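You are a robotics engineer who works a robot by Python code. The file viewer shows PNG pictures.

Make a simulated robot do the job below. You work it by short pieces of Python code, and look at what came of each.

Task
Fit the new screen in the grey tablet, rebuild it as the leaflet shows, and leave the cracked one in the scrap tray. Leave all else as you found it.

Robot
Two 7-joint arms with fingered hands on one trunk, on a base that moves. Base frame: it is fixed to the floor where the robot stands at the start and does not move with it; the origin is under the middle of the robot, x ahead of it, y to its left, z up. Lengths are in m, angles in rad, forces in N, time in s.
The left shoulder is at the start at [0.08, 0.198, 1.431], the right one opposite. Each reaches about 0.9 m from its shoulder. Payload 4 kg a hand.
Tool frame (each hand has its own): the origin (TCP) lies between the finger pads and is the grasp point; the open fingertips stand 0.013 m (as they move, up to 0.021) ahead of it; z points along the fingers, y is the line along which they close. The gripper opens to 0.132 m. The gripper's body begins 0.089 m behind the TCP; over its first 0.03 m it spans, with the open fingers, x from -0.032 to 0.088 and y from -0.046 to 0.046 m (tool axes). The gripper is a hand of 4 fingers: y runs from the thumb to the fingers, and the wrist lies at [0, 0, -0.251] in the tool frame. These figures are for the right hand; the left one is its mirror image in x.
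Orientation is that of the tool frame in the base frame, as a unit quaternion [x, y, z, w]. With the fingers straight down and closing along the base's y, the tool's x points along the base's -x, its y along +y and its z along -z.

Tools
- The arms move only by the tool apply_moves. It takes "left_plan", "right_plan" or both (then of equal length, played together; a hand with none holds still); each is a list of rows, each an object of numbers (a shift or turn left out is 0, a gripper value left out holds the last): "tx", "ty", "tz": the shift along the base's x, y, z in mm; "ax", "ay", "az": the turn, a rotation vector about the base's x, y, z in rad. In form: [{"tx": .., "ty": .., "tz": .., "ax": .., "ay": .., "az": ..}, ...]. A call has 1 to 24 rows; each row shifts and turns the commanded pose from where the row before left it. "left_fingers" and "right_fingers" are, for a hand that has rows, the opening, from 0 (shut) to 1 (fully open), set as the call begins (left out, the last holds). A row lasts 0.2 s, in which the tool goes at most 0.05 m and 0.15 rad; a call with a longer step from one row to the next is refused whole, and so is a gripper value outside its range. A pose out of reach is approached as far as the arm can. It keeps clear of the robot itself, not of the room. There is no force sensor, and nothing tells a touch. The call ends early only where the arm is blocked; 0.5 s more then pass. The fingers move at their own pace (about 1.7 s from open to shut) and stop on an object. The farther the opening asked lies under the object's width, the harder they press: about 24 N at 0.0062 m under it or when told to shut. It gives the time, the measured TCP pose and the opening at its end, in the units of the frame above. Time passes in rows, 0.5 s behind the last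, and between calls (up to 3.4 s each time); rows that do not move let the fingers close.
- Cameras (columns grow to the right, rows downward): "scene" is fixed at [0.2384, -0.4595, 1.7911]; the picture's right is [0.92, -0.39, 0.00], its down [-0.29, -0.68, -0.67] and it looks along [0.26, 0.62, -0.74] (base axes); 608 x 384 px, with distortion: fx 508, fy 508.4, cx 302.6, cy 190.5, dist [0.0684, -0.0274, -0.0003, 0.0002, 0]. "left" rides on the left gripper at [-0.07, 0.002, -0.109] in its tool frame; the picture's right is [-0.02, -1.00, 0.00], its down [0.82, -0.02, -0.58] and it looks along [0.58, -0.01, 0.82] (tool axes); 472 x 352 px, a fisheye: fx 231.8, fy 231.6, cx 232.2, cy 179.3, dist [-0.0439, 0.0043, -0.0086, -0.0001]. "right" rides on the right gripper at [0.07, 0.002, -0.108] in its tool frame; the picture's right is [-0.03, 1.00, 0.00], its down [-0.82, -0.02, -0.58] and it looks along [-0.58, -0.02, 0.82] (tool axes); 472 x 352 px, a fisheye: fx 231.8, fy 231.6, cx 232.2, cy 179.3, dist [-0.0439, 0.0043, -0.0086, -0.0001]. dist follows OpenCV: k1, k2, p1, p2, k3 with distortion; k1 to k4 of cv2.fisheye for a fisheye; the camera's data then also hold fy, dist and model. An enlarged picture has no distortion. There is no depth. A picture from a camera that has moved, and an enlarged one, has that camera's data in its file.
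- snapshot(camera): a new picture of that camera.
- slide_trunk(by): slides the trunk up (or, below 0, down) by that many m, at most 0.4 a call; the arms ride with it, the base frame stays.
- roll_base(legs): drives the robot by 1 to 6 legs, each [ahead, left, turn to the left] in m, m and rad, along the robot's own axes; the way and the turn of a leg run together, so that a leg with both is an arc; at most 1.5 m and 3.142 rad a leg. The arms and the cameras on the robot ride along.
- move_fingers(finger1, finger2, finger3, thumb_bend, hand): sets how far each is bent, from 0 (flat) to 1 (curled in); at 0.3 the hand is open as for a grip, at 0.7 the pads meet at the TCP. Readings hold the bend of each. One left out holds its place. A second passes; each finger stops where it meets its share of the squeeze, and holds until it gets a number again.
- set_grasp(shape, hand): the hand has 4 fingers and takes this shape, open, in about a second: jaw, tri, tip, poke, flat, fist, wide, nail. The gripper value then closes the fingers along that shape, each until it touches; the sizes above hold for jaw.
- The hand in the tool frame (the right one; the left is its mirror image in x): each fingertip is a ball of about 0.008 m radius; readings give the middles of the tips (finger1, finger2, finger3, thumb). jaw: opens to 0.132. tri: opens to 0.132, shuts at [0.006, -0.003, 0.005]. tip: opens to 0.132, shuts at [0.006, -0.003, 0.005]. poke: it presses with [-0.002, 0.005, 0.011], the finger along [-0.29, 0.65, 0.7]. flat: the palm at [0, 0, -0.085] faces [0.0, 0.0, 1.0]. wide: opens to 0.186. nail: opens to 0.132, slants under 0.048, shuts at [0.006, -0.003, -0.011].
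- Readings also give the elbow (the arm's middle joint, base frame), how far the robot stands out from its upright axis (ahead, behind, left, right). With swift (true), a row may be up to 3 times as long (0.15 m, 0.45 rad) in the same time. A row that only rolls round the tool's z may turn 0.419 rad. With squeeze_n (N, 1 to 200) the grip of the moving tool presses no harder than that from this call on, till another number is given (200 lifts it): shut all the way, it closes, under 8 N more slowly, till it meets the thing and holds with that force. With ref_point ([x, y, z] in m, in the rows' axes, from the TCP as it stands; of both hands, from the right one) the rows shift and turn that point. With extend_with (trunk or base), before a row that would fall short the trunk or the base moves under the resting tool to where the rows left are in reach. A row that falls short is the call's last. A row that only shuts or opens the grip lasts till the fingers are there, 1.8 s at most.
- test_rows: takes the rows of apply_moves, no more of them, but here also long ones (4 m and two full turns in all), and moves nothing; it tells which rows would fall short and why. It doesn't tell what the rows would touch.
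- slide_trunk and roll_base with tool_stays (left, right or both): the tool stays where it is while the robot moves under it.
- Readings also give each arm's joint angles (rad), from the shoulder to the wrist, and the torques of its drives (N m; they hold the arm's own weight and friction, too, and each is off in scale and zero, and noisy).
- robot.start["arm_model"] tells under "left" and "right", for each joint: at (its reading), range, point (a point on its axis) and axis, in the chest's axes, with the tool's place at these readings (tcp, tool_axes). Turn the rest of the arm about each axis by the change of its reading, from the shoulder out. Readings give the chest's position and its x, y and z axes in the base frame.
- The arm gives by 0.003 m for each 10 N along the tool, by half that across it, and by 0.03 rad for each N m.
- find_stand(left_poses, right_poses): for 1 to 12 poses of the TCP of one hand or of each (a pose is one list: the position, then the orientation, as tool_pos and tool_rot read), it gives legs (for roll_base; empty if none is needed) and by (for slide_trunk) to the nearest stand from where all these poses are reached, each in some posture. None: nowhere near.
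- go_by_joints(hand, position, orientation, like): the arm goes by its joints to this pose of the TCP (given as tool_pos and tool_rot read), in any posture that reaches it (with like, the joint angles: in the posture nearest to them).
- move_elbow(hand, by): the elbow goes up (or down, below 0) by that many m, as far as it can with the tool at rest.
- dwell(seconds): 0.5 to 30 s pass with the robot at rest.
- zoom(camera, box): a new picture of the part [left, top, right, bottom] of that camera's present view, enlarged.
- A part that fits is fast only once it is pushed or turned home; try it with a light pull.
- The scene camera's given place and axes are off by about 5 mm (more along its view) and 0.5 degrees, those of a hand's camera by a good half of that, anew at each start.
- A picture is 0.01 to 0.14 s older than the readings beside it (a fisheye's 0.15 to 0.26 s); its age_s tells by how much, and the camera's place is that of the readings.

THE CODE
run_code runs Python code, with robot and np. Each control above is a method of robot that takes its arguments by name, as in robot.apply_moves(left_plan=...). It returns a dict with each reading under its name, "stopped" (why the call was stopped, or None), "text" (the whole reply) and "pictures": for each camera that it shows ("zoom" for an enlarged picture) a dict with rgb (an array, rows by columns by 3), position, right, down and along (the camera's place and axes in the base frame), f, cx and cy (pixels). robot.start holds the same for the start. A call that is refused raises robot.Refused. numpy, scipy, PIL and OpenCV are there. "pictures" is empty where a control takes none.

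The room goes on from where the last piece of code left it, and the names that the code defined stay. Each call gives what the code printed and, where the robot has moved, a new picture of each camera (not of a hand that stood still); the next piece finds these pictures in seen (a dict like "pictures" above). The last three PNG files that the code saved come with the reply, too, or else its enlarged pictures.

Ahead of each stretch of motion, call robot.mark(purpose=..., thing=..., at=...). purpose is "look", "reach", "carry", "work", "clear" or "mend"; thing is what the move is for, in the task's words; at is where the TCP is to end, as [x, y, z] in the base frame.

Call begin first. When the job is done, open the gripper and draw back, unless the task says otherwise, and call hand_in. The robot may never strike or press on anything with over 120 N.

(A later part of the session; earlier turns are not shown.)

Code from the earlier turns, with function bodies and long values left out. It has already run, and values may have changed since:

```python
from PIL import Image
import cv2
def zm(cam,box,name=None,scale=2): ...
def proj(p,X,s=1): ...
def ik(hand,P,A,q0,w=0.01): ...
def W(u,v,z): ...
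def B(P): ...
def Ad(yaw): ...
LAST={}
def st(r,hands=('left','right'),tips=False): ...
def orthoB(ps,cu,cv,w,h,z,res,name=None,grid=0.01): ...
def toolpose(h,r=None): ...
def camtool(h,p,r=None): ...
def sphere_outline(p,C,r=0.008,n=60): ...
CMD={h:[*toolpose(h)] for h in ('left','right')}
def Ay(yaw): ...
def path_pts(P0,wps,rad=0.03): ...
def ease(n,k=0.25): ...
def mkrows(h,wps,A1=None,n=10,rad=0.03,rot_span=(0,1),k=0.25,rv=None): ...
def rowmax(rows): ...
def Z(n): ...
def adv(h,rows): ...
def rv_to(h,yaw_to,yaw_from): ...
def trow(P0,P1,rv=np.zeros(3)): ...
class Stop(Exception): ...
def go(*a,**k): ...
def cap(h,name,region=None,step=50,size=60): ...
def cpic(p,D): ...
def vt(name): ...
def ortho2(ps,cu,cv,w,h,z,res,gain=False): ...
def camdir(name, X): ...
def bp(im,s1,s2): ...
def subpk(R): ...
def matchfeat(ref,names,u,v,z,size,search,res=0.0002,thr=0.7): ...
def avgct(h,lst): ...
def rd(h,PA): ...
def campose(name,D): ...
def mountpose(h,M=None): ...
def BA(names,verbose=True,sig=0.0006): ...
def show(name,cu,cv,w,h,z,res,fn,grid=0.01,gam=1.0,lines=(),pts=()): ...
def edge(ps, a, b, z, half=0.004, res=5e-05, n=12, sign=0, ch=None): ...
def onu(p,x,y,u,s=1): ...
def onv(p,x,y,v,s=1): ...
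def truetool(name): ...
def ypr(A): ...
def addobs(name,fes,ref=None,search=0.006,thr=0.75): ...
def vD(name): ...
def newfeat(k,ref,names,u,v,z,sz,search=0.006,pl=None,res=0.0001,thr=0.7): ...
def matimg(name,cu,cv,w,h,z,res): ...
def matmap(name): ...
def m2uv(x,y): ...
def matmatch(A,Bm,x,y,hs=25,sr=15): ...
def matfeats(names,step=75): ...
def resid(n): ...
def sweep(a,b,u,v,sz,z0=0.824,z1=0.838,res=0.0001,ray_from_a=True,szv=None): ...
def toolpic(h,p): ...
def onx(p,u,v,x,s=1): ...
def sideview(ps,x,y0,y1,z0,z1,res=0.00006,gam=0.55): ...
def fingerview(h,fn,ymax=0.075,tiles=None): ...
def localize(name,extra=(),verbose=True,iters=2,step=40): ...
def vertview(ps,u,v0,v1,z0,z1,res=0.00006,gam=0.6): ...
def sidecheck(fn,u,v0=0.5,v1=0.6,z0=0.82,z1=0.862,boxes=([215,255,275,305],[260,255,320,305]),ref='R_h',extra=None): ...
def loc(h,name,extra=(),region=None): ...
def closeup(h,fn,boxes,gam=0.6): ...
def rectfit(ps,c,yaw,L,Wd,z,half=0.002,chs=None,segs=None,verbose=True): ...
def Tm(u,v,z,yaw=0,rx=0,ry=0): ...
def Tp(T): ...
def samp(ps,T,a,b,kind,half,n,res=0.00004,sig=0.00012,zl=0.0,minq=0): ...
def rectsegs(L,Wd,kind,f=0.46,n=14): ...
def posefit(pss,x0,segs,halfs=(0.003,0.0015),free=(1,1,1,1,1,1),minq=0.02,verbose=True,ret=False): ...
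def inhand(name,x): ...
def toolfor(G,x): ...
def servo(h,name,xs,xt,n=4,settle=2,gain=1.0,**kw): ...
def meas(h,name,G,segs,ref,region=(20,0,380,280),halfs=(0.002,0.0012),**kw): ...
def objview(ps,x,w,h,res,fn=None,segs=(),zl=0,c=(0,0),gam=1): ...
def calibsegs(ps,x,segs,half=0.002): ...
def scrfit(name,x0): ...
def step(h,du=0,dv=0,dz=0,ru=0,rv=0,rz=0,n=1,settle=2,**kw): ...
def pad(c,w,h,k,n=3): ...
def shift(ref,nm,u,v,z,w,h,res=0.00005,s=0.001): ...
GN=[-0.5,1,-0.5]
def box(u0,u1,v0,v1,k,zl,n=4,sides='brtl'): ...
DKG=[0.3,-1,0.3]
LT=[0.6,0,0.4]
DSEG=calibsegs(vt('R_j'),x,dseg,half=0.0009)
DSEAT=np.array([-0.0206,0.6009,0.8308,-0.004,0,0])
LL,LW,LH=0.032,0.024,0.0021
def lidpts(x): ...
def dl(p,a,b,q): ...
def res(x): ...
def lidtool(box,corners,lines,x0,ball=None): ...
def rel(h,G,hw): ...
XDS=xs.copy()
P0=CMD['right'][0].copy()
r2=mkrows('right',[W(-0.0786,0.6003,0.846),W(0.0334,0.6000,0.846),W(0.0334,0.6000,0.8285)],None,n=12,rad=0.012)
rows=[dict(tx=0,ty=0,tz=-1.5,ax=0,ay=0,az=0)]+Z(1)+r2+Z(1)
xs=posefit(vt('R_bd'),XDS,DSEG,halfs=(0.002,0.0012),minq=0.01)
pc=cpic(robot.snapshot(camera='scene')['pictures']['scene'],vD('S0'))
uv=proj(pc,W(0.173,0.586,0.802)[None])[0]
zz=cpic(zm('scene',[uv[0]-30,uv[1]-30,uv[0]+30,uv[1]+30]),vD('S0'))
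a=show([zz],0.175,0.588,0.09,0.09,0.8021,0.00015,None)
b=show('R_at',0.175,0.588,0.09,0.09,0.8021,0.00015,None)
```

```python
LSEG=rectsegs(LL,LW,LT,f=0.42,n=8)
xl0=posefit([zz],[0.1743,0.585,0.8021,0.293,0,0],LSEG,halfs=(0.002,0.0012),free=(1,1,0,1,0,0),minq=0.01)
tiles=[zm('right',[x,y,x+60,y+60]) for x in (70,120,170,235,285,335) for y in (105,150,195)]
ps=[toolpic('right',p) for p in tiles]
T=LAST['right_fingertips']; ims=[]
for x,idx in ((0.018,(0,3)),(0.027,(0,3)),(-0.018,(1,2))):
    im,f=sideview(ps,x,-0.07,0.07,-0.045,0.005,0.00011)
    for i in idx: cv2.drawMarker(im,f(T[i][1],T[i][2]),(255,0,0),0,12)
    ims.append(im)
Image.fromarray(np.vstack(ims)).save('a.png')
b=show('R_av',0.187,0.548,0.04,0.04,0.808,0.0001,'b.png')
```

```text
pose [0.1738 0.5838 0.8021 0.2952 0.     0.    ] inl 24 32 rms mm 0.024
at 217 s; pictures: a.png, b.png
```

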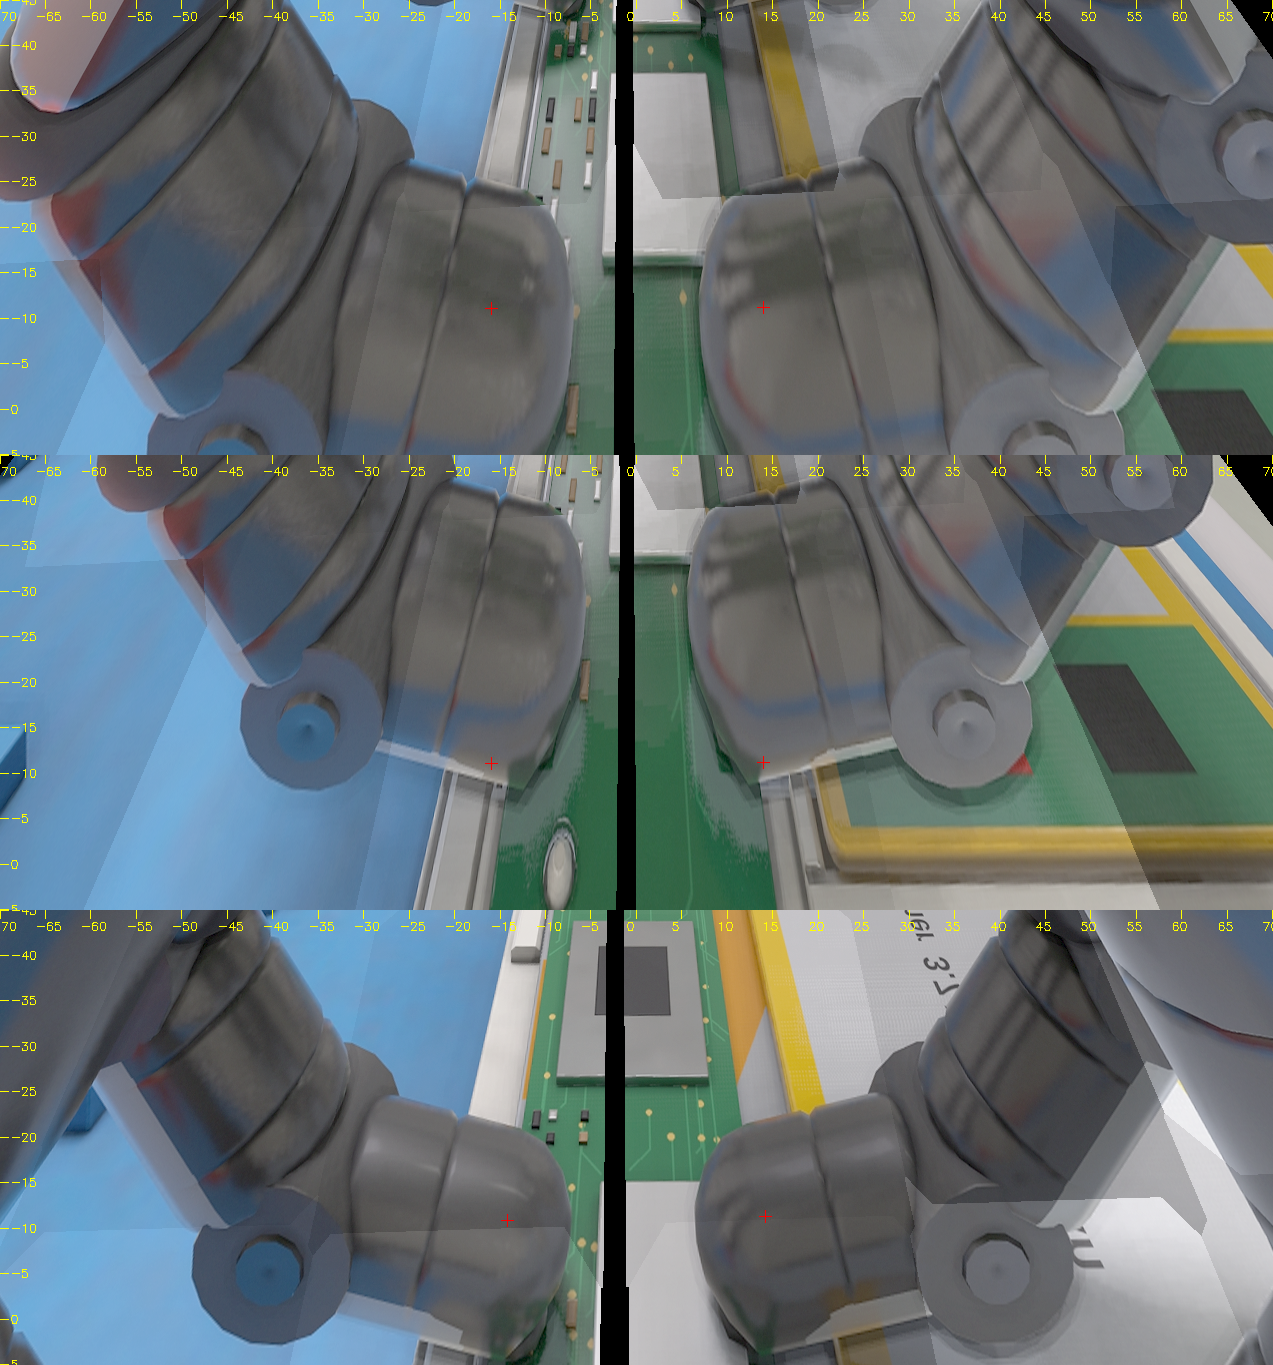

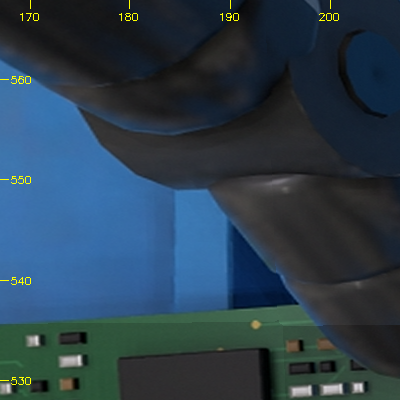

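```python
xl=np.array([0.1741,0.5846,0.8021,0.294,0,0])
Tl=Tm(*xl)
Pg=Tl[0]+Tl[1]@np.array([-0.0245,0,0]); Pg[2]=0.8075
Ag=Ay(np.pi+xl[3]); print(B(Pg))
rows=mkrows('right',[W(0.0345,0.600,0.850),W(0.135,0.581,0.850),W(*B(Pg)[:2],0.835),Pg],Ag,n=13,rad=0.015,rot_span=(0.15,0.75))
print(rowmax(rows))
P=CMD['right'][0].copy()
for r_ in rows:
    P=P+np.array([r_['tx'],r_['ty'],r_['tz']])/1000; print(np.round(B(P),4))
t=robot.test_rows(right_plan=rows); print(t['text'])
print(LAST["right joints allow a turn about the tool's z of"])
```

```text
[0.1507 0.5775 0.8075]
(np.float64(16.033375112353053), np.float64(0.04789812067260141))
[0.0336 0.6    0.8326]
[0.0343 0.6    0.8415]
[0.0443 0.5981 0.8496]
[0.06   0.5952 0.85  ]
[0.0758 0.5922 0.85  ]
[0.0916 0.5892 0.85  ]
[0.1073 0.5862 0.85  ]
[0.1231 0.5833 0.8499]
[0.1382 0.5803 0.846 ]
[0.1484 0.578  0.8342]
[0.1507 0.5775 0.8206]
[0.1507 0.5775 0.8116]
[0.1507 0.5775 0.8075]
every row is in reach
right fingertips at the last pose, as now bent (base frame): [[0.589, 0.084, 0.817], [0.565, 0.111, 0.818], [0.587, 0.13, 0.817], [0.611, 0.103, 0.817]]
[5.061, -1.047]
at 217 s; pictures: scene
```

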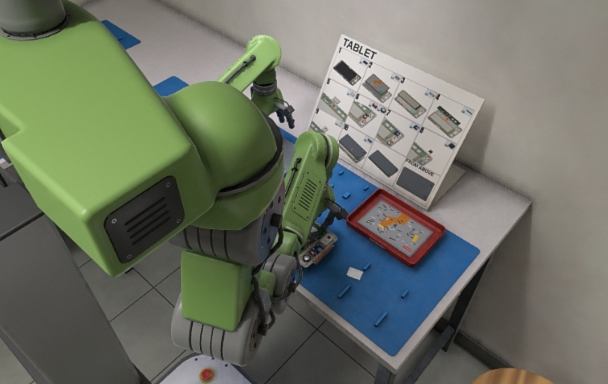

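```python
robot.mark(purpose='reach',thing='shield lid',at=list(Pg-np.array([0,0,0.007])))
go(right=rows[:2])
P,A=loc('right','R_be',region=(85,0,380,280))
xs=posefit(vt('R_be'),XDS,DSEG,halfs=(0.002,0.0012),minq=0.01); err=(xs-np.array(DSEAT))*1000; print(err)
objview(vt('R_be'),xs,0.2,0.06,0.00015,'b.png',DSEG)
if abs(err[2])<0.8:
    XDS2=xs.copy()
    go(right=rows[2:]+Z(1),right_fingers=0.024/0.132,tips=True)
    P,A=loc('right','R_bf',region=(85,0,380,280))
    objview(vt('R_bf'),xl,0.12,0.09,0.00012,'a.png',LSEG,c=(-0.015,0))
```

```text
t 217.8 stopped None
right uvz [0.0363 0.6001 0.8418] yaw -3.1436 zaxis [-0.0028  0.0006 -1.    ] w 0.0145 q [-0.42 -0.35  1.04  1.05  0.76 -2.17 -1.96]
   cmd [0.0343 0.6    0.8415] meas-cmd mm [2.  0.1 0.3] rot [0.0006 0.0028 0.002 ]
R_be n 74 74 res med/max 0.09 0.4 corr [-0.1 -0.3 -2.1 -0.3  0.6  1.2] 
   tool [0.0367 0.6007 0.8413] [ 3.1403 -0.0003  0.0004]
   true-cmd mm [ 2.44  0.73 -0.24] rot [0.0004 0.0003 0.0027]
pose [-0.0209  0.6011  0.8308 -0.0061  0.0008 -0.0008] inl 75 79 rms mm 0.049
[-0.3356  0.2204  0.0504 -2.1298  0.7566 -0.8422]
t 220.2 stopped None
right uvz [0.15   0.5779 0.8042] yaw -2.8453 zaxis [-0.0013  0.0015 -1.    ] w 0.0219 q [-0.13 -0.49  0.91  1.25  0.69 -2.06 -2.6 ]
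   tips [[0.0189, 0.0201, -0.0104], [-0.0184, 0.0196, -0.0101], [-0.0178, -0.0199, -0.0113], [0.0181, -0.0202, -0.0101]] tq [-0.16, 4.77, 16.22, 9.02, -0.16, 0.11, -0.01]
   cmd [0.1507 0.5775 0.8075] meas-cmd mm [-0.6  0.4 -3.3] rot [0.0015 0.0013 0.0023]
R_bf n 45 45 res med/max 0.1 0.41 corr [-1.6  0.1 -0.6 -1.   3.5 -0.5] 
   tool [0.1496 0.5779 0.8076] [-2.8438  0.0013  0.0017]
   true-cmd mm [-1.    0.37  0.06] rot [ 0.0016 -0.0013  0.0038]
at 220 s; pictures: scene, right, b.png, a.png
```

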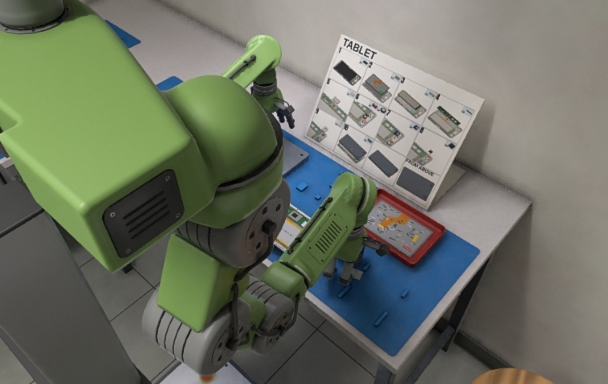

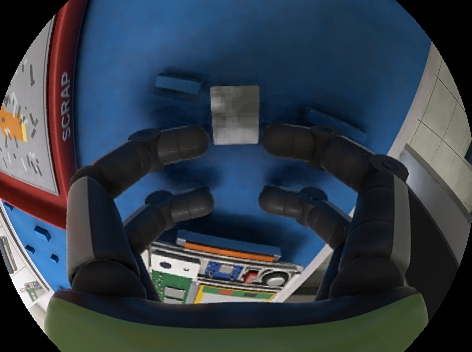

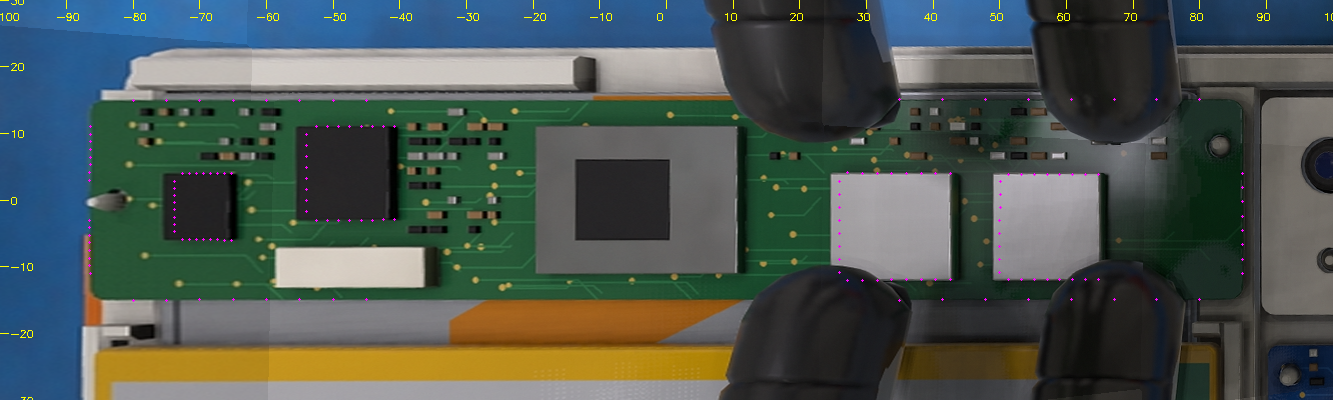

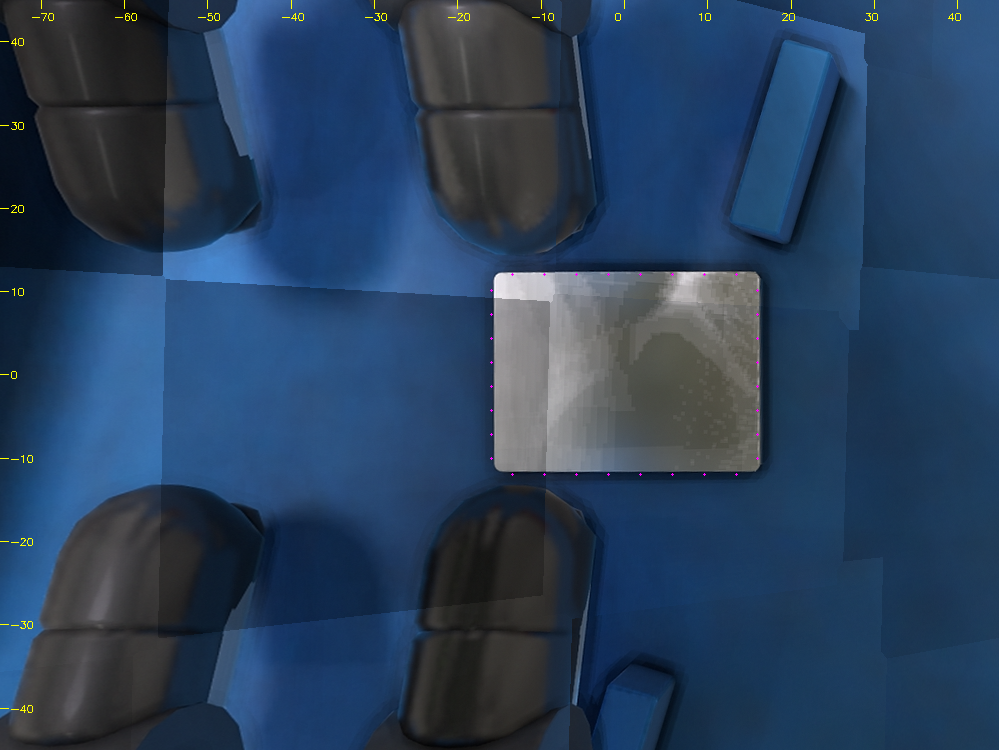

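```python
r=robot.snapshot(camera='right'); print(r['text'][:1500]); 
if 'right_tool_pos' in r: st(r,['right'],True)
P,A=loc('right','R_bg',region=(85,0,380,280))
xl1=posefit(vt('R_bg'),xl,LSEG,halfs=(0.002,0.0012),free=(1,1,0,1,0,0),minq=0.01)
xl2=posefit(vt('R_bg'),xl,LSEG,halfs=(0.002,0.0012),free=(1,1,1,1,0,0),minq=0.01)
GL=inhand('R_bg',xl1); print(GL[0]*1000); rel('right',GL,0.012)
objview(vt('R_bg'),xl1,0.12,0.09,0.00012,'a.png',LSEG,c=(-0.015,0))
```

```text
taken
R_bg n 44 44 res med/max 0.12 0.29 corr [-2.3  0.4 -0.7 -1.   3.4 -0.5] 
   tool [0.1497 0.5779 0.8076] [-2.8436  0.0007  0.0013]
   true-cmd mm [-1.    0.36  0.12] rot [ 0.0013 -0.0007  0.004 ]
pose [0.1736 0.5837 0.8021 0.2998 0.     0.    ] inl 15 30 rms mm 0.056
pose [0.1766 0.586  0.8092 0.293  0.     0.    ] inl 23 32 rms mm 0.038
[24.5745  1.4221  5.5412]
tips in part frame (x, outside edge, above top): [(np.float64(-5.7), np.float64(6.7), np.float64(15.9)), (np.float64(-43.0), np.float64(6.1), np.float64(15.6)), (np.float64(-42.4), np.float64(9.4), np.float64(16.8)), (np.float64(-6.5), np.float64(9.6), np.float64(15.7))]
at 220 s; pictures: a.png
```

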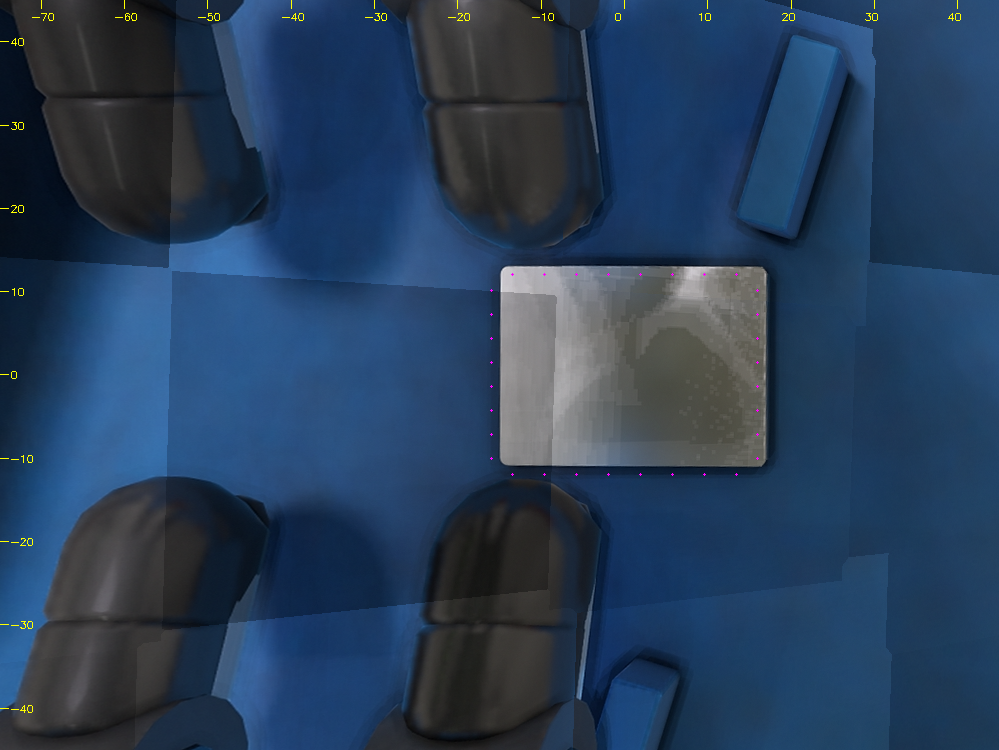

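```python
LSEG=box(-0.016,0.016,-0.012,0.012,LT,0,n=8)
xl1=posefit(vt('R_bg'),xl,LSEG,halfs=(0.002,0.0012),free=(1,1,0,1,0,0),minq=0.01)
xl2=posefit(vt('R_bg'),xl,LSEG,halfs=(0.002,0.0012),free=(1,1,1,1,0,0),minq=0.01)
GL=inhand('R_bg',xl1); print(GL[0]*1000); rel('right',GL,0.012)
objview(vt('R_bg'),xl1,0.06,0.05,0.00006,'a.png',LSEG,c=(-0.003,0))
```

```text
pose [0.1742 0.585  0.8021 0.2967 0.     0.    ] inl 32 32 rms mm 0.031
pose [0.1742 0.585  0.8019 0.2963 0.     0.    ] inl 32 32 rms mm 0.022
[25.6209  0.3644  5.5434]
tips in part frame (x, outside edge, above top): [(np.float64(-6.7), np.float64(7.8), np.float64(15.9)), (np.float64(-44.0), np.float64(7.3), np.float64(15.6)), (np.float64(-43.5), np.float64(8.2), np.float64(16.8)), (np.float64(-7.6), np.float64(8.5), np.float64(15.7))]
at 220 s; pictures: a.png
```

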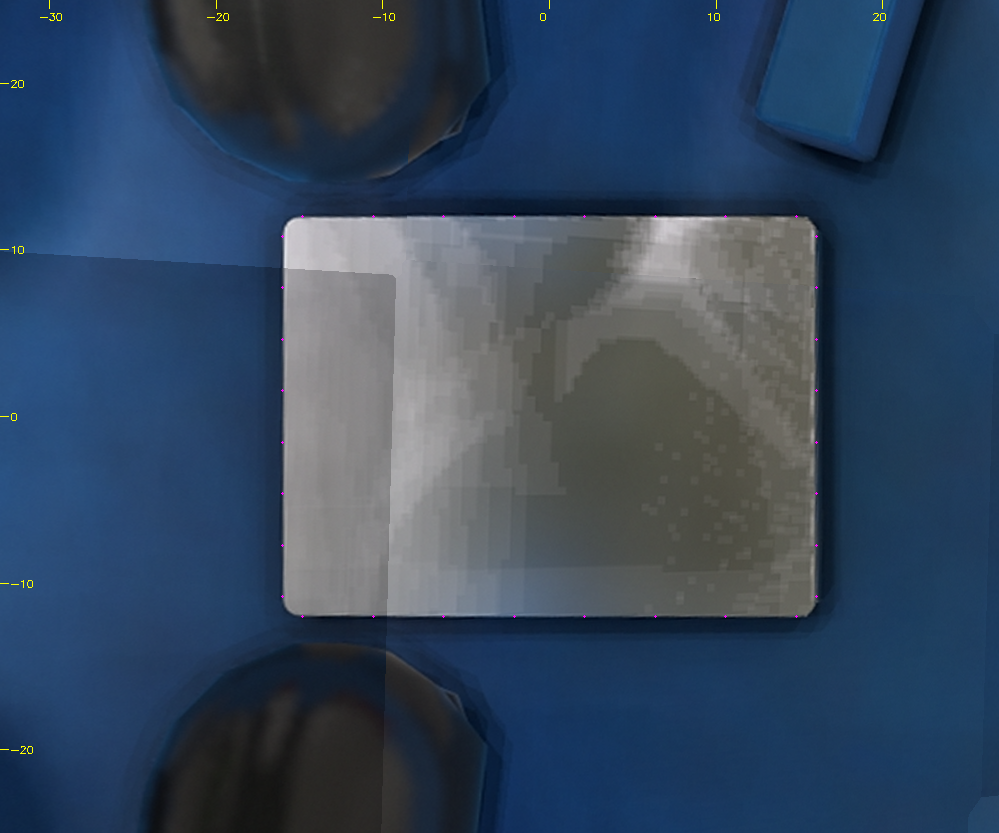

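```python
step('right',dz=-8.3,n=3,settle=2,tips=True)
P,A=loc('right','R_bh',region=(85,0,380,280))
xl1=posefit(vt('R_bh'),xl1,LSEG,halfs=(0.002,0.0012),free=(1,1,0,1,0,0),minq=0.01)
GL=inhand('R_bh',xl1); print(GL[0]*1000); rel('right',GL,0.012)
objview(vt('R_bh'),xl1,0.12,0.09,0.00012,'a.png',LSEG,c=(-0.015,0))
```

```text
t 221.6 stopped None
right uvz [0.149  0.5793 0.799 ] yaw -2.8453 zaxis [ 0.0043  0.0011 -1.    ] w 0.0245 q [-0.14 -0.48  0.9   1.24  0.68 -2.04 -2.61]
   tips [[0.0189, 0.0201, -0.0104], [-0.0174, 0.02, -0.0116], [-0.0178, -0.0199, -0.0113], [0.0189, -0.0207, -0.0104]] tq [-0.34, 4.69, 14.21, 7.03, 0.02, 0.12, 0.03]
   cmd [0.1507 0.5775 0.7992] meas-cmd mm [-1.7  1.8 -0.2] rot [ 0.0011 -0.0043  0.0023]
R_bh n 46 46 res med/max 0.1 0.44 corr [ 1.2 -0.5 -1.  -0.7  0.9 -0.8] 
   tool [0.1498 0.5786 0.7993] [-2.8442  0.0033  0.0015]
   true-cmd mm [-0.87  1.14  0.15] rot [ 0.0015 -0.0033  0.0033]
pose [0.1742 0.5851 0.8021 0.2964 0.     0.    ] inl 32 32 rms mm 0.027
[25.2729  0.9763 -2.6599]
tips in part frame (x, outside edge, above top): [(np.float64(-6.4), np.float64(7.1), np.float64(7.7)), (np.float64(-42.7), np.float64(7.1), np.float64(8.8)), (np.float64(-43.1), np.float64(8.8), np.float64(8.5)), (np.float64(-6.4), np.float64(9.7), np.float64(7.7))]
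at 222 s; pictures: scene, right, a.png
```

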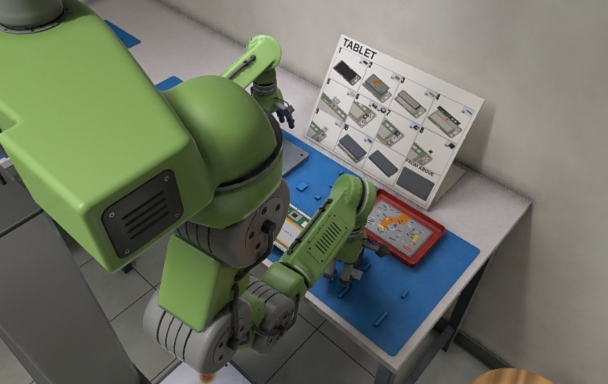

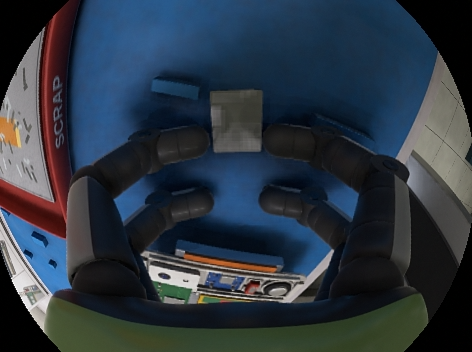

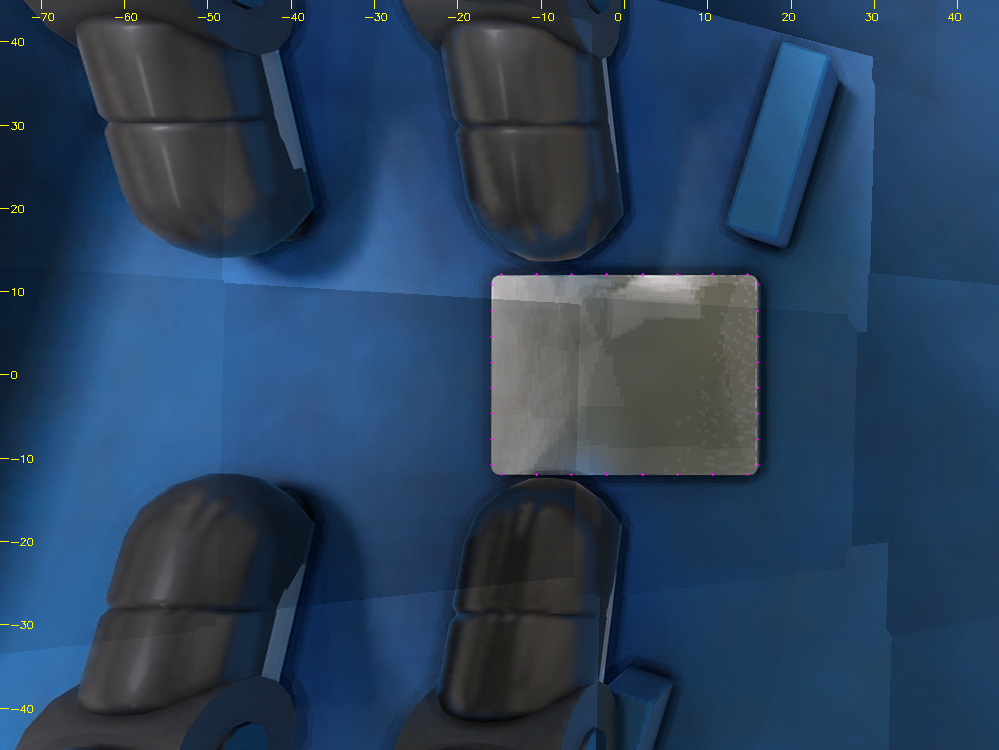

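```python
go(right=Z(5),right_fingers=0.012/0.132,squeeze_n=5,tips=True)
print(LAST['right_bend'])
P,A=loc('right','R_bi',region=(85,0,380,280))
xl2=posefit(vt('R_bi'),xl1,LSEG,halfs=(0.003,0.002,0.0012),minq=0.01)
GL=inhand('R_bi',xl2); print(GL[0]*1000); rel('right',GL,0.012)
objview(vt('R_bi'),xl2,0.08,0.06,0.00008,'a.png',LSEG,c=(-0.015,0))
```

```text
t 223.2 stopped None
right uvz [0.1485 0.5793 0.7986] yaw -2.8479 zaxis [ 0.003   0.0026 -1.    ] w 0.0137 q [-0.14 -0.48  0.9   1.24  0.68 -2.04 -2.61]
   tips [[0.0176, 0.0182, -0.0115], [-0.0175, 0.0082, -0.0129], [-0.0184, -0.0106, -0.0125], [0.0181, -0.0153, -0.0119]] tq [0.42, 3.79, 13.62, 7.26, -0.49, 0.14, -0.09]
   cmd [0.1507 0.5775 0.7992] meas-cmd mm [-2.2  1.8 -0.6] rot [ 0.0026 -0.003  -0.0004]
[0.7, 0.74, 0.74, 0.55]
R_bi n 44 44 res med/max 0.11 0.37 corr [-0.1  1.   1.4 -0.8  0.4  1. ] 
   tool [0.1492 0.5786 0.7989] [-2.8472  0.0044  0.0027]
   true-cmd mm [-1.43  1.13 -0.32] rot [ 0.0027 -0.0044  0.0003]
pose [ 0.1741  0.5851  0.8021  0.2967 -0.0007 -0.005 ] inl 26 30 rms mm 0.001
[25.6722  1.0161 -3.0373]
tips in part frame (x, outside edge, above top): [(np.float64(-8.1), np.float64(5.2), np.float64(8.4)), (np.float64(-43.2), np.float64(-4.9), np.float64(9.8)), (np.float64(-44.0), np.float64(-0.3), np.float64(9.5)), (np.float64(-7.5), np.float64(4.3), np.float64(8.9))]
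at 223 s; pictures: scene, right, a.png
```

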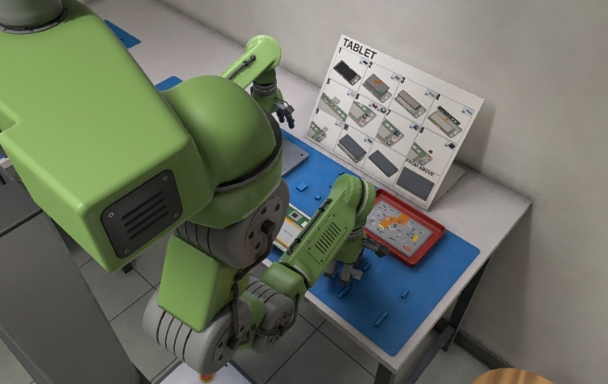

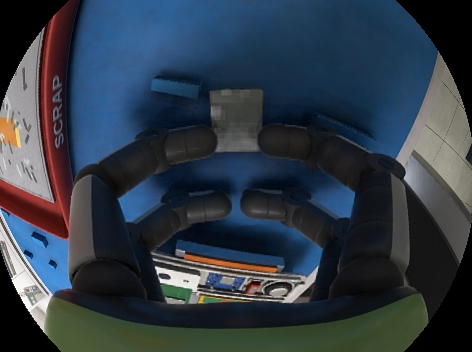

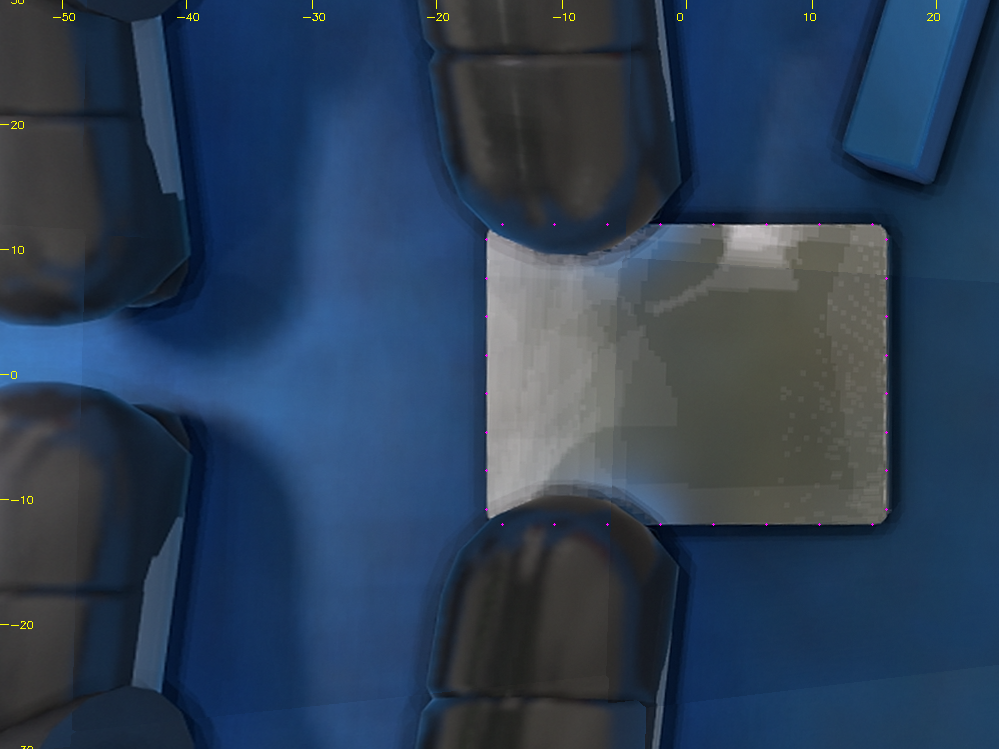

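```python
robot.mark(purpose='carry',thing='shield lid',at=list(W(-0.049,0.601,0.831)))
step('right',dz=5,n=2,settle=3,tips=True)
xl3=meas('right','R_bj',GL,LSEG,xl2,region=(85,0,380,280),minq=0.01,halfs=(0.003,0.002,0.0012))
GL2=inhand('R_bj',xl3); print(GL2[0]*1000); rel('right',GL2,0.012)
objview(vt('R_bj'),xl3,0.08,0.06,0.00008,'a.png',LSEG,c=(-0.015,0))
```

```text
t 224.3 stopped None
right uvz [0.149  0.5796 0.8025] yaw -2.8471 zaxis [ 0.0028 -0.0002 -1.    ] w 0.0132 q [-0.14 -0.48  0.91  1.24  0.69 -2.05 -2.61]
   tips [[0.0181, 0.0185, -0.0099], [-0.0181, 0.0107, -0.0119], [-0.0178, -0.0126, -0.0134], [0.0176, -0.0158, -0.0096]] tq [0.07, 5.41, 15.87, 8.23, -0.1, 0.07, -0.07]
   cmd [0.1507 0.5775 0.8042] meas-cmd mm [-1.6  2.1 -1.7] rot [-0.0002 -0.0028  0.0005]
R_bj n 42 42 res med/max 0.11 0.36 corr [-0.   0.3 -0.9 -0.4  0.6  1.1] 
   tool [0.1507 0.5791 0.8019] [-2.8475  0.0046  0.0015]
   true-cmd mm [ 0.1   1.65 -2.29] rot [ 0.0015 -0.0046  0.0001]
pose [ 0.1755  0.586   0.8047  0.2969  0.0012 -0.0077] inl 25 30 rms mm 0.006
in-hand change [-0.12  0.42 -0.41  0.41  3.12 -2.91]
ERR (u,v,z,yaw,roll,pitch) [ 1.41  0.94  2.62  0.19  1.9  -2.74]
[25.6764  0.5763 -2.627 ]
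tips in part frame (x, outside edge, above top): [(np.float64(-7.6), np.float64(5.9), np.float64(7.3)), (np.float64(-43.8), np.float64(-2.0), np.float64(9.4)), (np.float64(-43.4), np.float64(1.3), np.float64(10.9)), (np.float64(-8.0), np.float64(4.4), np.float64(7.0))]
at 224 s; pictures: scene, right, a.png
```

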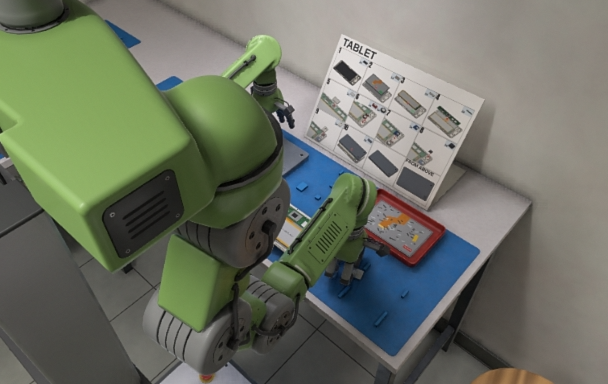

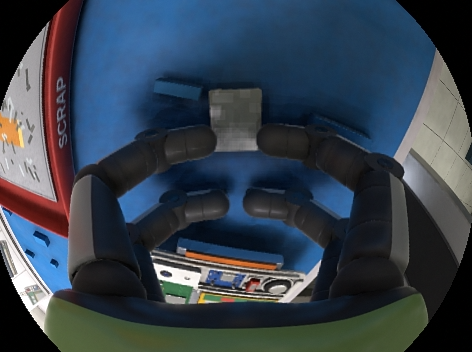

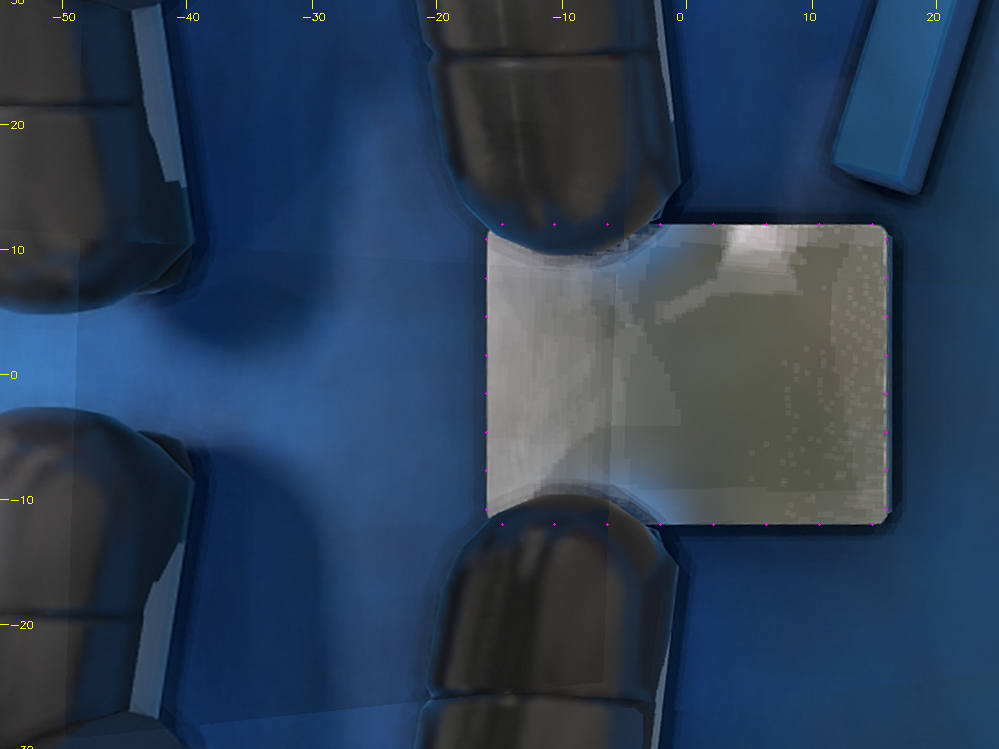

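```python
r=robot.dwell(seconds=1.5); st(r,['right'],True)
xl4=meas('right','R_bk',GL2,LSEG,xl3,region=(85,0,380,280),minq=0.01,halfs=(0.002,0.0012))
GL3=inhand('R_bk',xl4); print(GL3[0]*1000)
closeup('right','b.png',[[195,115,235,155],[245,115,285,155],[205,80,270,145],[210,180,270,240]])
```

```text
t 225.8 stopped None
right uvz [0.1489 0.5795 0.8024] yaw -2.8471 zaxis [ 0.0028 -0.0002 -1.    ] w 0.0132 q [-0.14 -0.48  0.91  1.24  0.69 -2.05 -2.61]
   tips [[0.0181, 0.0185, -0.0099], [-0.0181, 0.0107, -0.0119], [-0.0178, -0.0126, -0.0134], [0.0176, -0.0158, -0.0096]] tq [0.06, 4.96, 16.11, 8.67, -0.05, 0.02, -0.03]
R_bk n 42 42 res med/max 0.1 0.41 corr [-0.4  1.  -1.  -0.6  0.6  1.2] 
   tool [0.1506 0.5792 0.8018] [-2.8469  0.0042  0.0009]
   true-cmd mm [-0.05  1.71 -2.42] rot [ 0.0009 -0.0042  0.0007]
pose [ 0.1753  0.5861  0.8045  0.2967  0.0025 -0.0065] inl 25 30 rms mm 0.007
in-hand change [-0.01 -0.   -0.03 -0.75  1.85  0.56]
ERR (u,v,z,yaw,roll,pitch) [-0.16  0.07 -0.18 -0.18  1.35  1.2 ]
[25.667   0.5746 -2.5998]
at 226 s; pictures: scene, b.png
```

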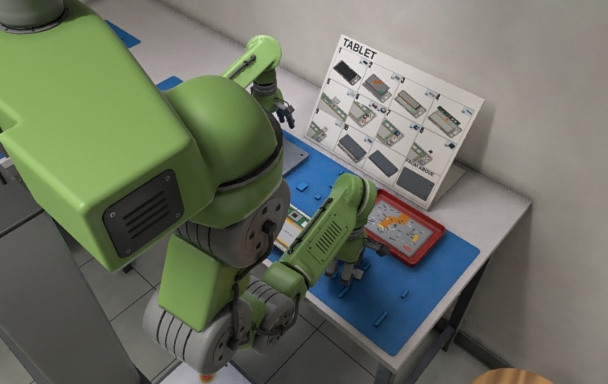

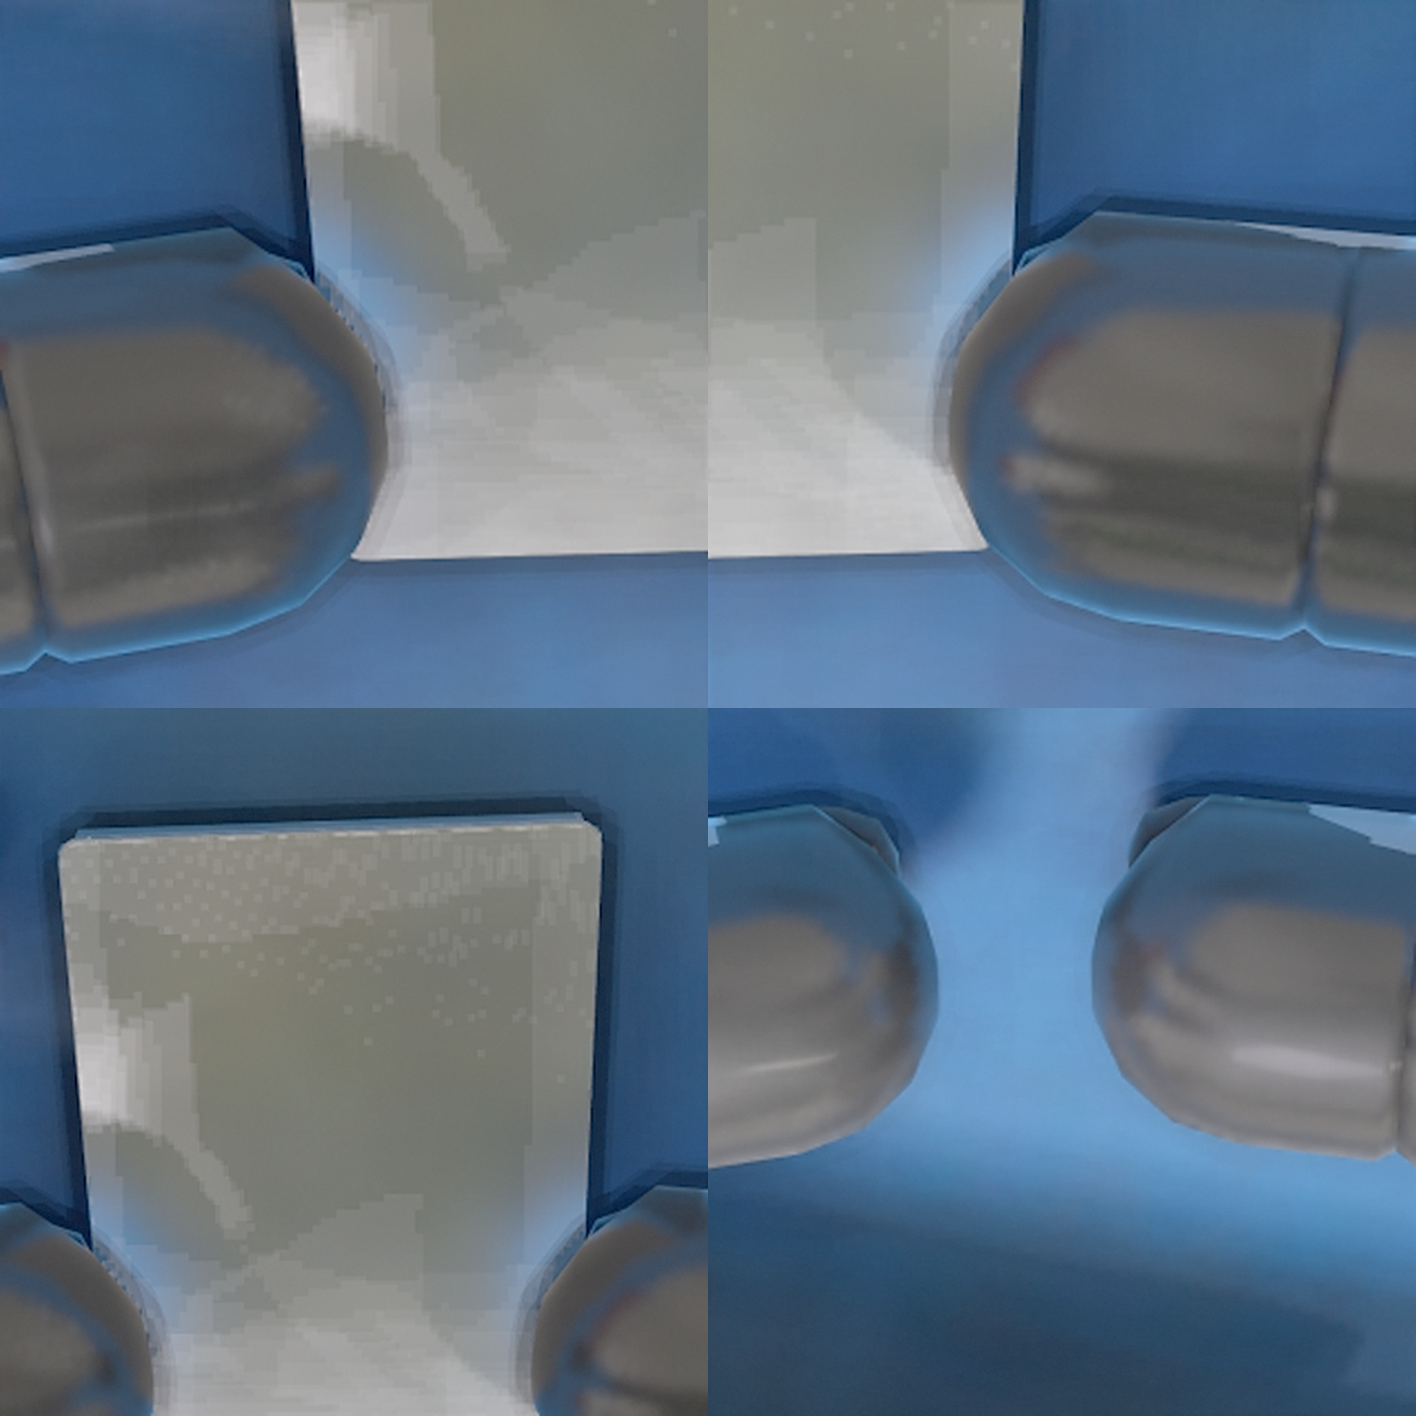

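```python
GL=GL3
TD=Tm(-0.0209,0.6010,0.8308,-0.005,0,0)
LSEAT=np.r_[TD[0]*0,0,0,0].astype(float); LSEAT[:3]=B(TD[0]+TD[1]@np.array([-0.0029,0,0.0021])); LSEAT[3]=-0.005; print(LSEAT)
tgt=LSEAT.copy(); tgt[2]+=0.0045
Pt,At=toolfor(GL,tgt); print(B(Pt),ypr(At))
Pc=Pt-W(0.0005,0.0006,-0.001)
robot.mark(purpose='carry',thing='shield lid',at=list(Pt-np.array([0,0,0.0045])))
c0=B(CMD['right'][0])
rows=mkrows('right',[W(c0[0],c0[1],0.852),W(-0.03,0.600,0.852),Pc],At,n=18,rad=0.02,rot_span=(0.12,0.7))
print(rowmax(rows))
P=CMD['right'][0].copy()
for r_ in rows:
    P=P+np.array([r_['tx'],r_['ty'],r_['tz']])/1000; print(np.round(B(P),4))
t=robot.test_rows(right_plan=rows); print(t['text'])
if 'every row is in reach' in t['text']:
    go(right=rows+Z(2),tips=True)
    xs=meas('right','R_bl',GL,LSEG,LSEAT,region=(85,0,380,280),minq=0.01,halfs=(0.0015,0.001))
    xd_=posefit(vt('R_bl'),XDS2,DSEG,halfs=(0.002,0.0012),minq=0.01)
    objview(vt('R_bl'),xs,0.12,0.06,0.0001,'a.png',LSEG,c=(-0.0,0))
```

```text
[-0.0238  0.601   0.8329 -0.005   0.      0.    ]
[-0.0495  0.6018  0.8349] [ 3.1346 -0.0023 -0.0029]
(np.float64(17.19044251733995), np.float64(0.03615647676227565))
[0.1507 0.5775 0.8078]
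[0.1507 0.5775 0.8153]
[0.1507 0.5775 0.8265]
[0.1492 0.5777 0.8415]
[0.1363 0.5793 0.8515]
[0.1193 0.5814 0.852 ]
[0.1023 0.5835 0.852 ]
[0.0852 0.5857 0.852 ]
[0.0681 0.5878 0.852 ]
[0.0511 0.5899 0.852 ]
[0.034 0.592 0.852]
[0.017  0.5942 0.852 ]
[-0.0001  0.5963  0.852 ]
[-0.0172  0.5984  0.8517]
[-0.0318  0.5999  0.8486]
[-0.0414  0.6007  0.8428]
[-0.0471  0.601   0.8381]
[-0.05    0.6012  0.8359]
every row is in reach
right fingertips at the last pose, as now bent (base frame): [[0.517, 0.275, 0.844], [0.508, 0.311, 0.846], [0.529, 0.32, 0.847], [0.547, 0.289, 0.844]]
t 229.9 stopped None
right uvz [-0.0514  0.603   0.8345] yaw -3.1464 zaxis [ 0.0015 -0.0061 -1.    ] w 0.0132 q [-0.61 -0.14  0.96  0.85  0.69 -2.06 -1.83]
   tips [[0.0181, 0.0185, -0.0099], [-0.0181, 0.0107, -0.0119], [-0.0178, -0.0126, -0.0134], [0.0176, -0.0158, -0.0096]] tq [0.37, 8.88, 18.77, 9.2, 0.0, 0.13, -0.04]
   cmd [-0.05    0.6012  0.8359] meas-cmd mm [-1.4  1.9 -1.4] rot [-0.0032 -0.0038  0.0022]
R_bl n 78 78 res med/max 0.08 0.27 corr [-0.9 -0.2  0.7 -0.4  2.3  0.1] 
   tool [-0.0507  0.6021  0.8341] [ 3.1339  0.0037 -0.0052]
   true-cmd mm [-0.75  0.96 -1.81] rot [-0.0023 -0.006  -0.0006]
pose [-0.025   0.6014  0.8368 -0.0052 -0.0032 -0.0092] inl 26 29 rms mm 0.015
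in-hand change [ 0.03 -0.01  0.06  0.45 -0.94 -3.14]
ERR (u,v,z,yaw,roll,pitch) [-1.23  0.34  3.91 -0.18 -3.18 -9.19]
pose [-0.0208  0.601   0.8308 -0.006   0.0013  0.0024] inl 52 56 rms mm 0.063
at 230 s; pictures: scene, right, a.png
```

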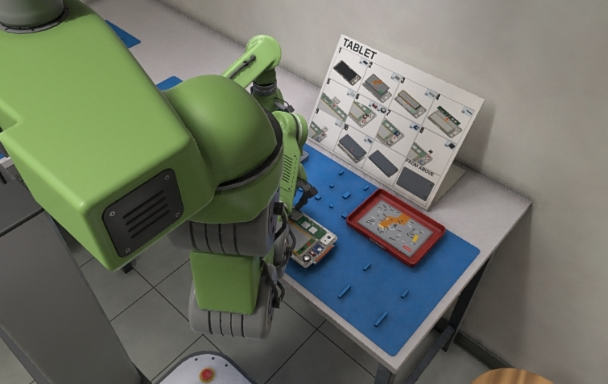

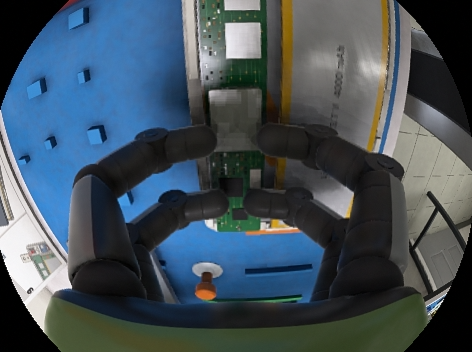

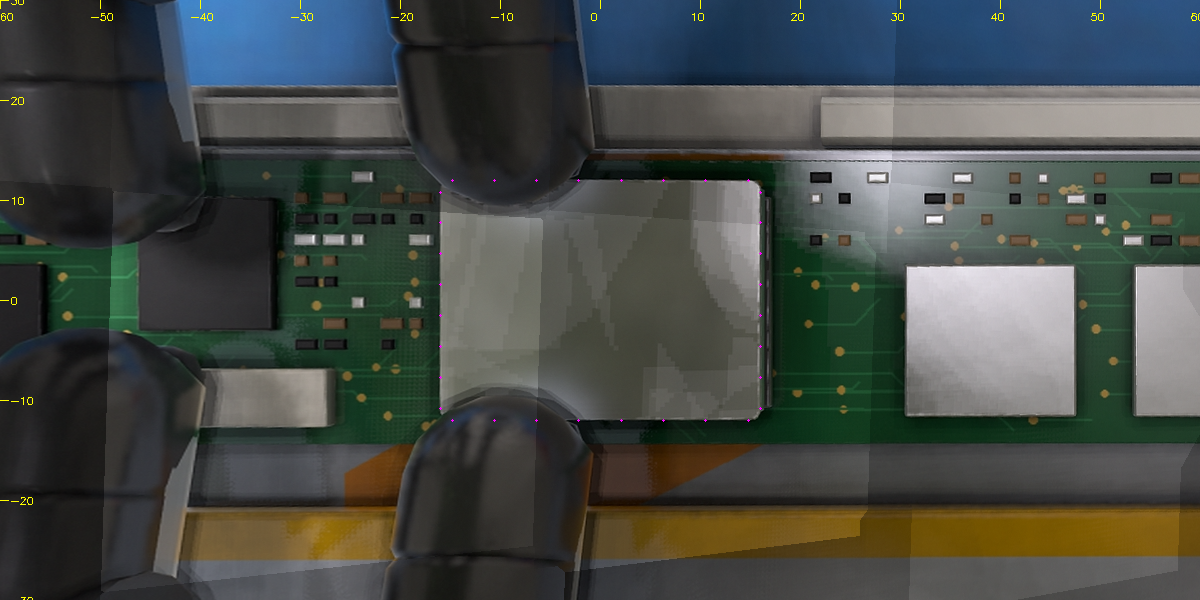

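```python
GL=inhand('R_bl',xs)
step('right',du=0.9,dv=-0.6,dz=-1.3,n=1,settle=2)
def lidmeas(nm):
    xs=meas('right',nm,GL,LSEG,LSEAT,region=(85,0,380,280),minq=0.01,halfs=(0.001,0.0007))
    xd_=posefit(vt(nm),XDS2,DSEG,halfs=(0.002,0.0012),minq=0.01,free=(1,1,0,1,0,0))
    T=Tm(*xd_); q=T[1].T@(Tm(*xs)[0]-T[0])-np.array([-0.0029,0,0.0021]); print('lid vs board seat mm',np.round(q*1000,2),'yaw',round(xs[3]-xd_[3],4))
    objview(vt(nm),xs,0.12,0.06,0.0001,'a.png',LSEG)
    return xs
xs=lidmeas('R_bm')
```

```text
t 230.6 stopped None
right uvz [-0.0516  0.6022  0.8333] yaw -3.1481 zaxis [ 0.0015 -0.0061 -1.    ] w 0.0132 q [-0.61 -0.14  0.96  0.85  0.69 -2.05 -1.83]
   cmd [-0.0491  0.6006  0.8346] meas-cmd mm [-2.6  1.7 -1.3] rot [-0.0032 -0.0038  0.0006]
R_bm n 73 73 res med/max 0.08 0.31 corr [ 1.3  0.2 -0.1 -0.5  0.5  1.2] 
   tool [-0.0501  0.6016  0.833 ] [ 3.1342  0.0025 -0.0049]
   true-cmd mm [-1.03  1.06 -1.52] rot [-0.0019 -0.0048 -0.0004]
pose [-0.0244  0.6009  0.8357 -0.0042 -0.0046 -0.0062] inl 26 27 rms mm 0.024
in-hand change [-0.03  0.01 -0.09  0.68 -1.77  1.67]
ERR (u,v,z,yaw,roll,pitch) [-0.64 -0.14  2.77  0.76 -4.64 -6.23]
pose [-0.0209  0.601   0.8308 -0.0057  0.0008 -0.0008] inl 45 56 rms mm 0.055
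lid vs board seat mm [-0.6  -0.2   2.73] yaw 0.0014
at 231 s; pictures: scene, a.png
```

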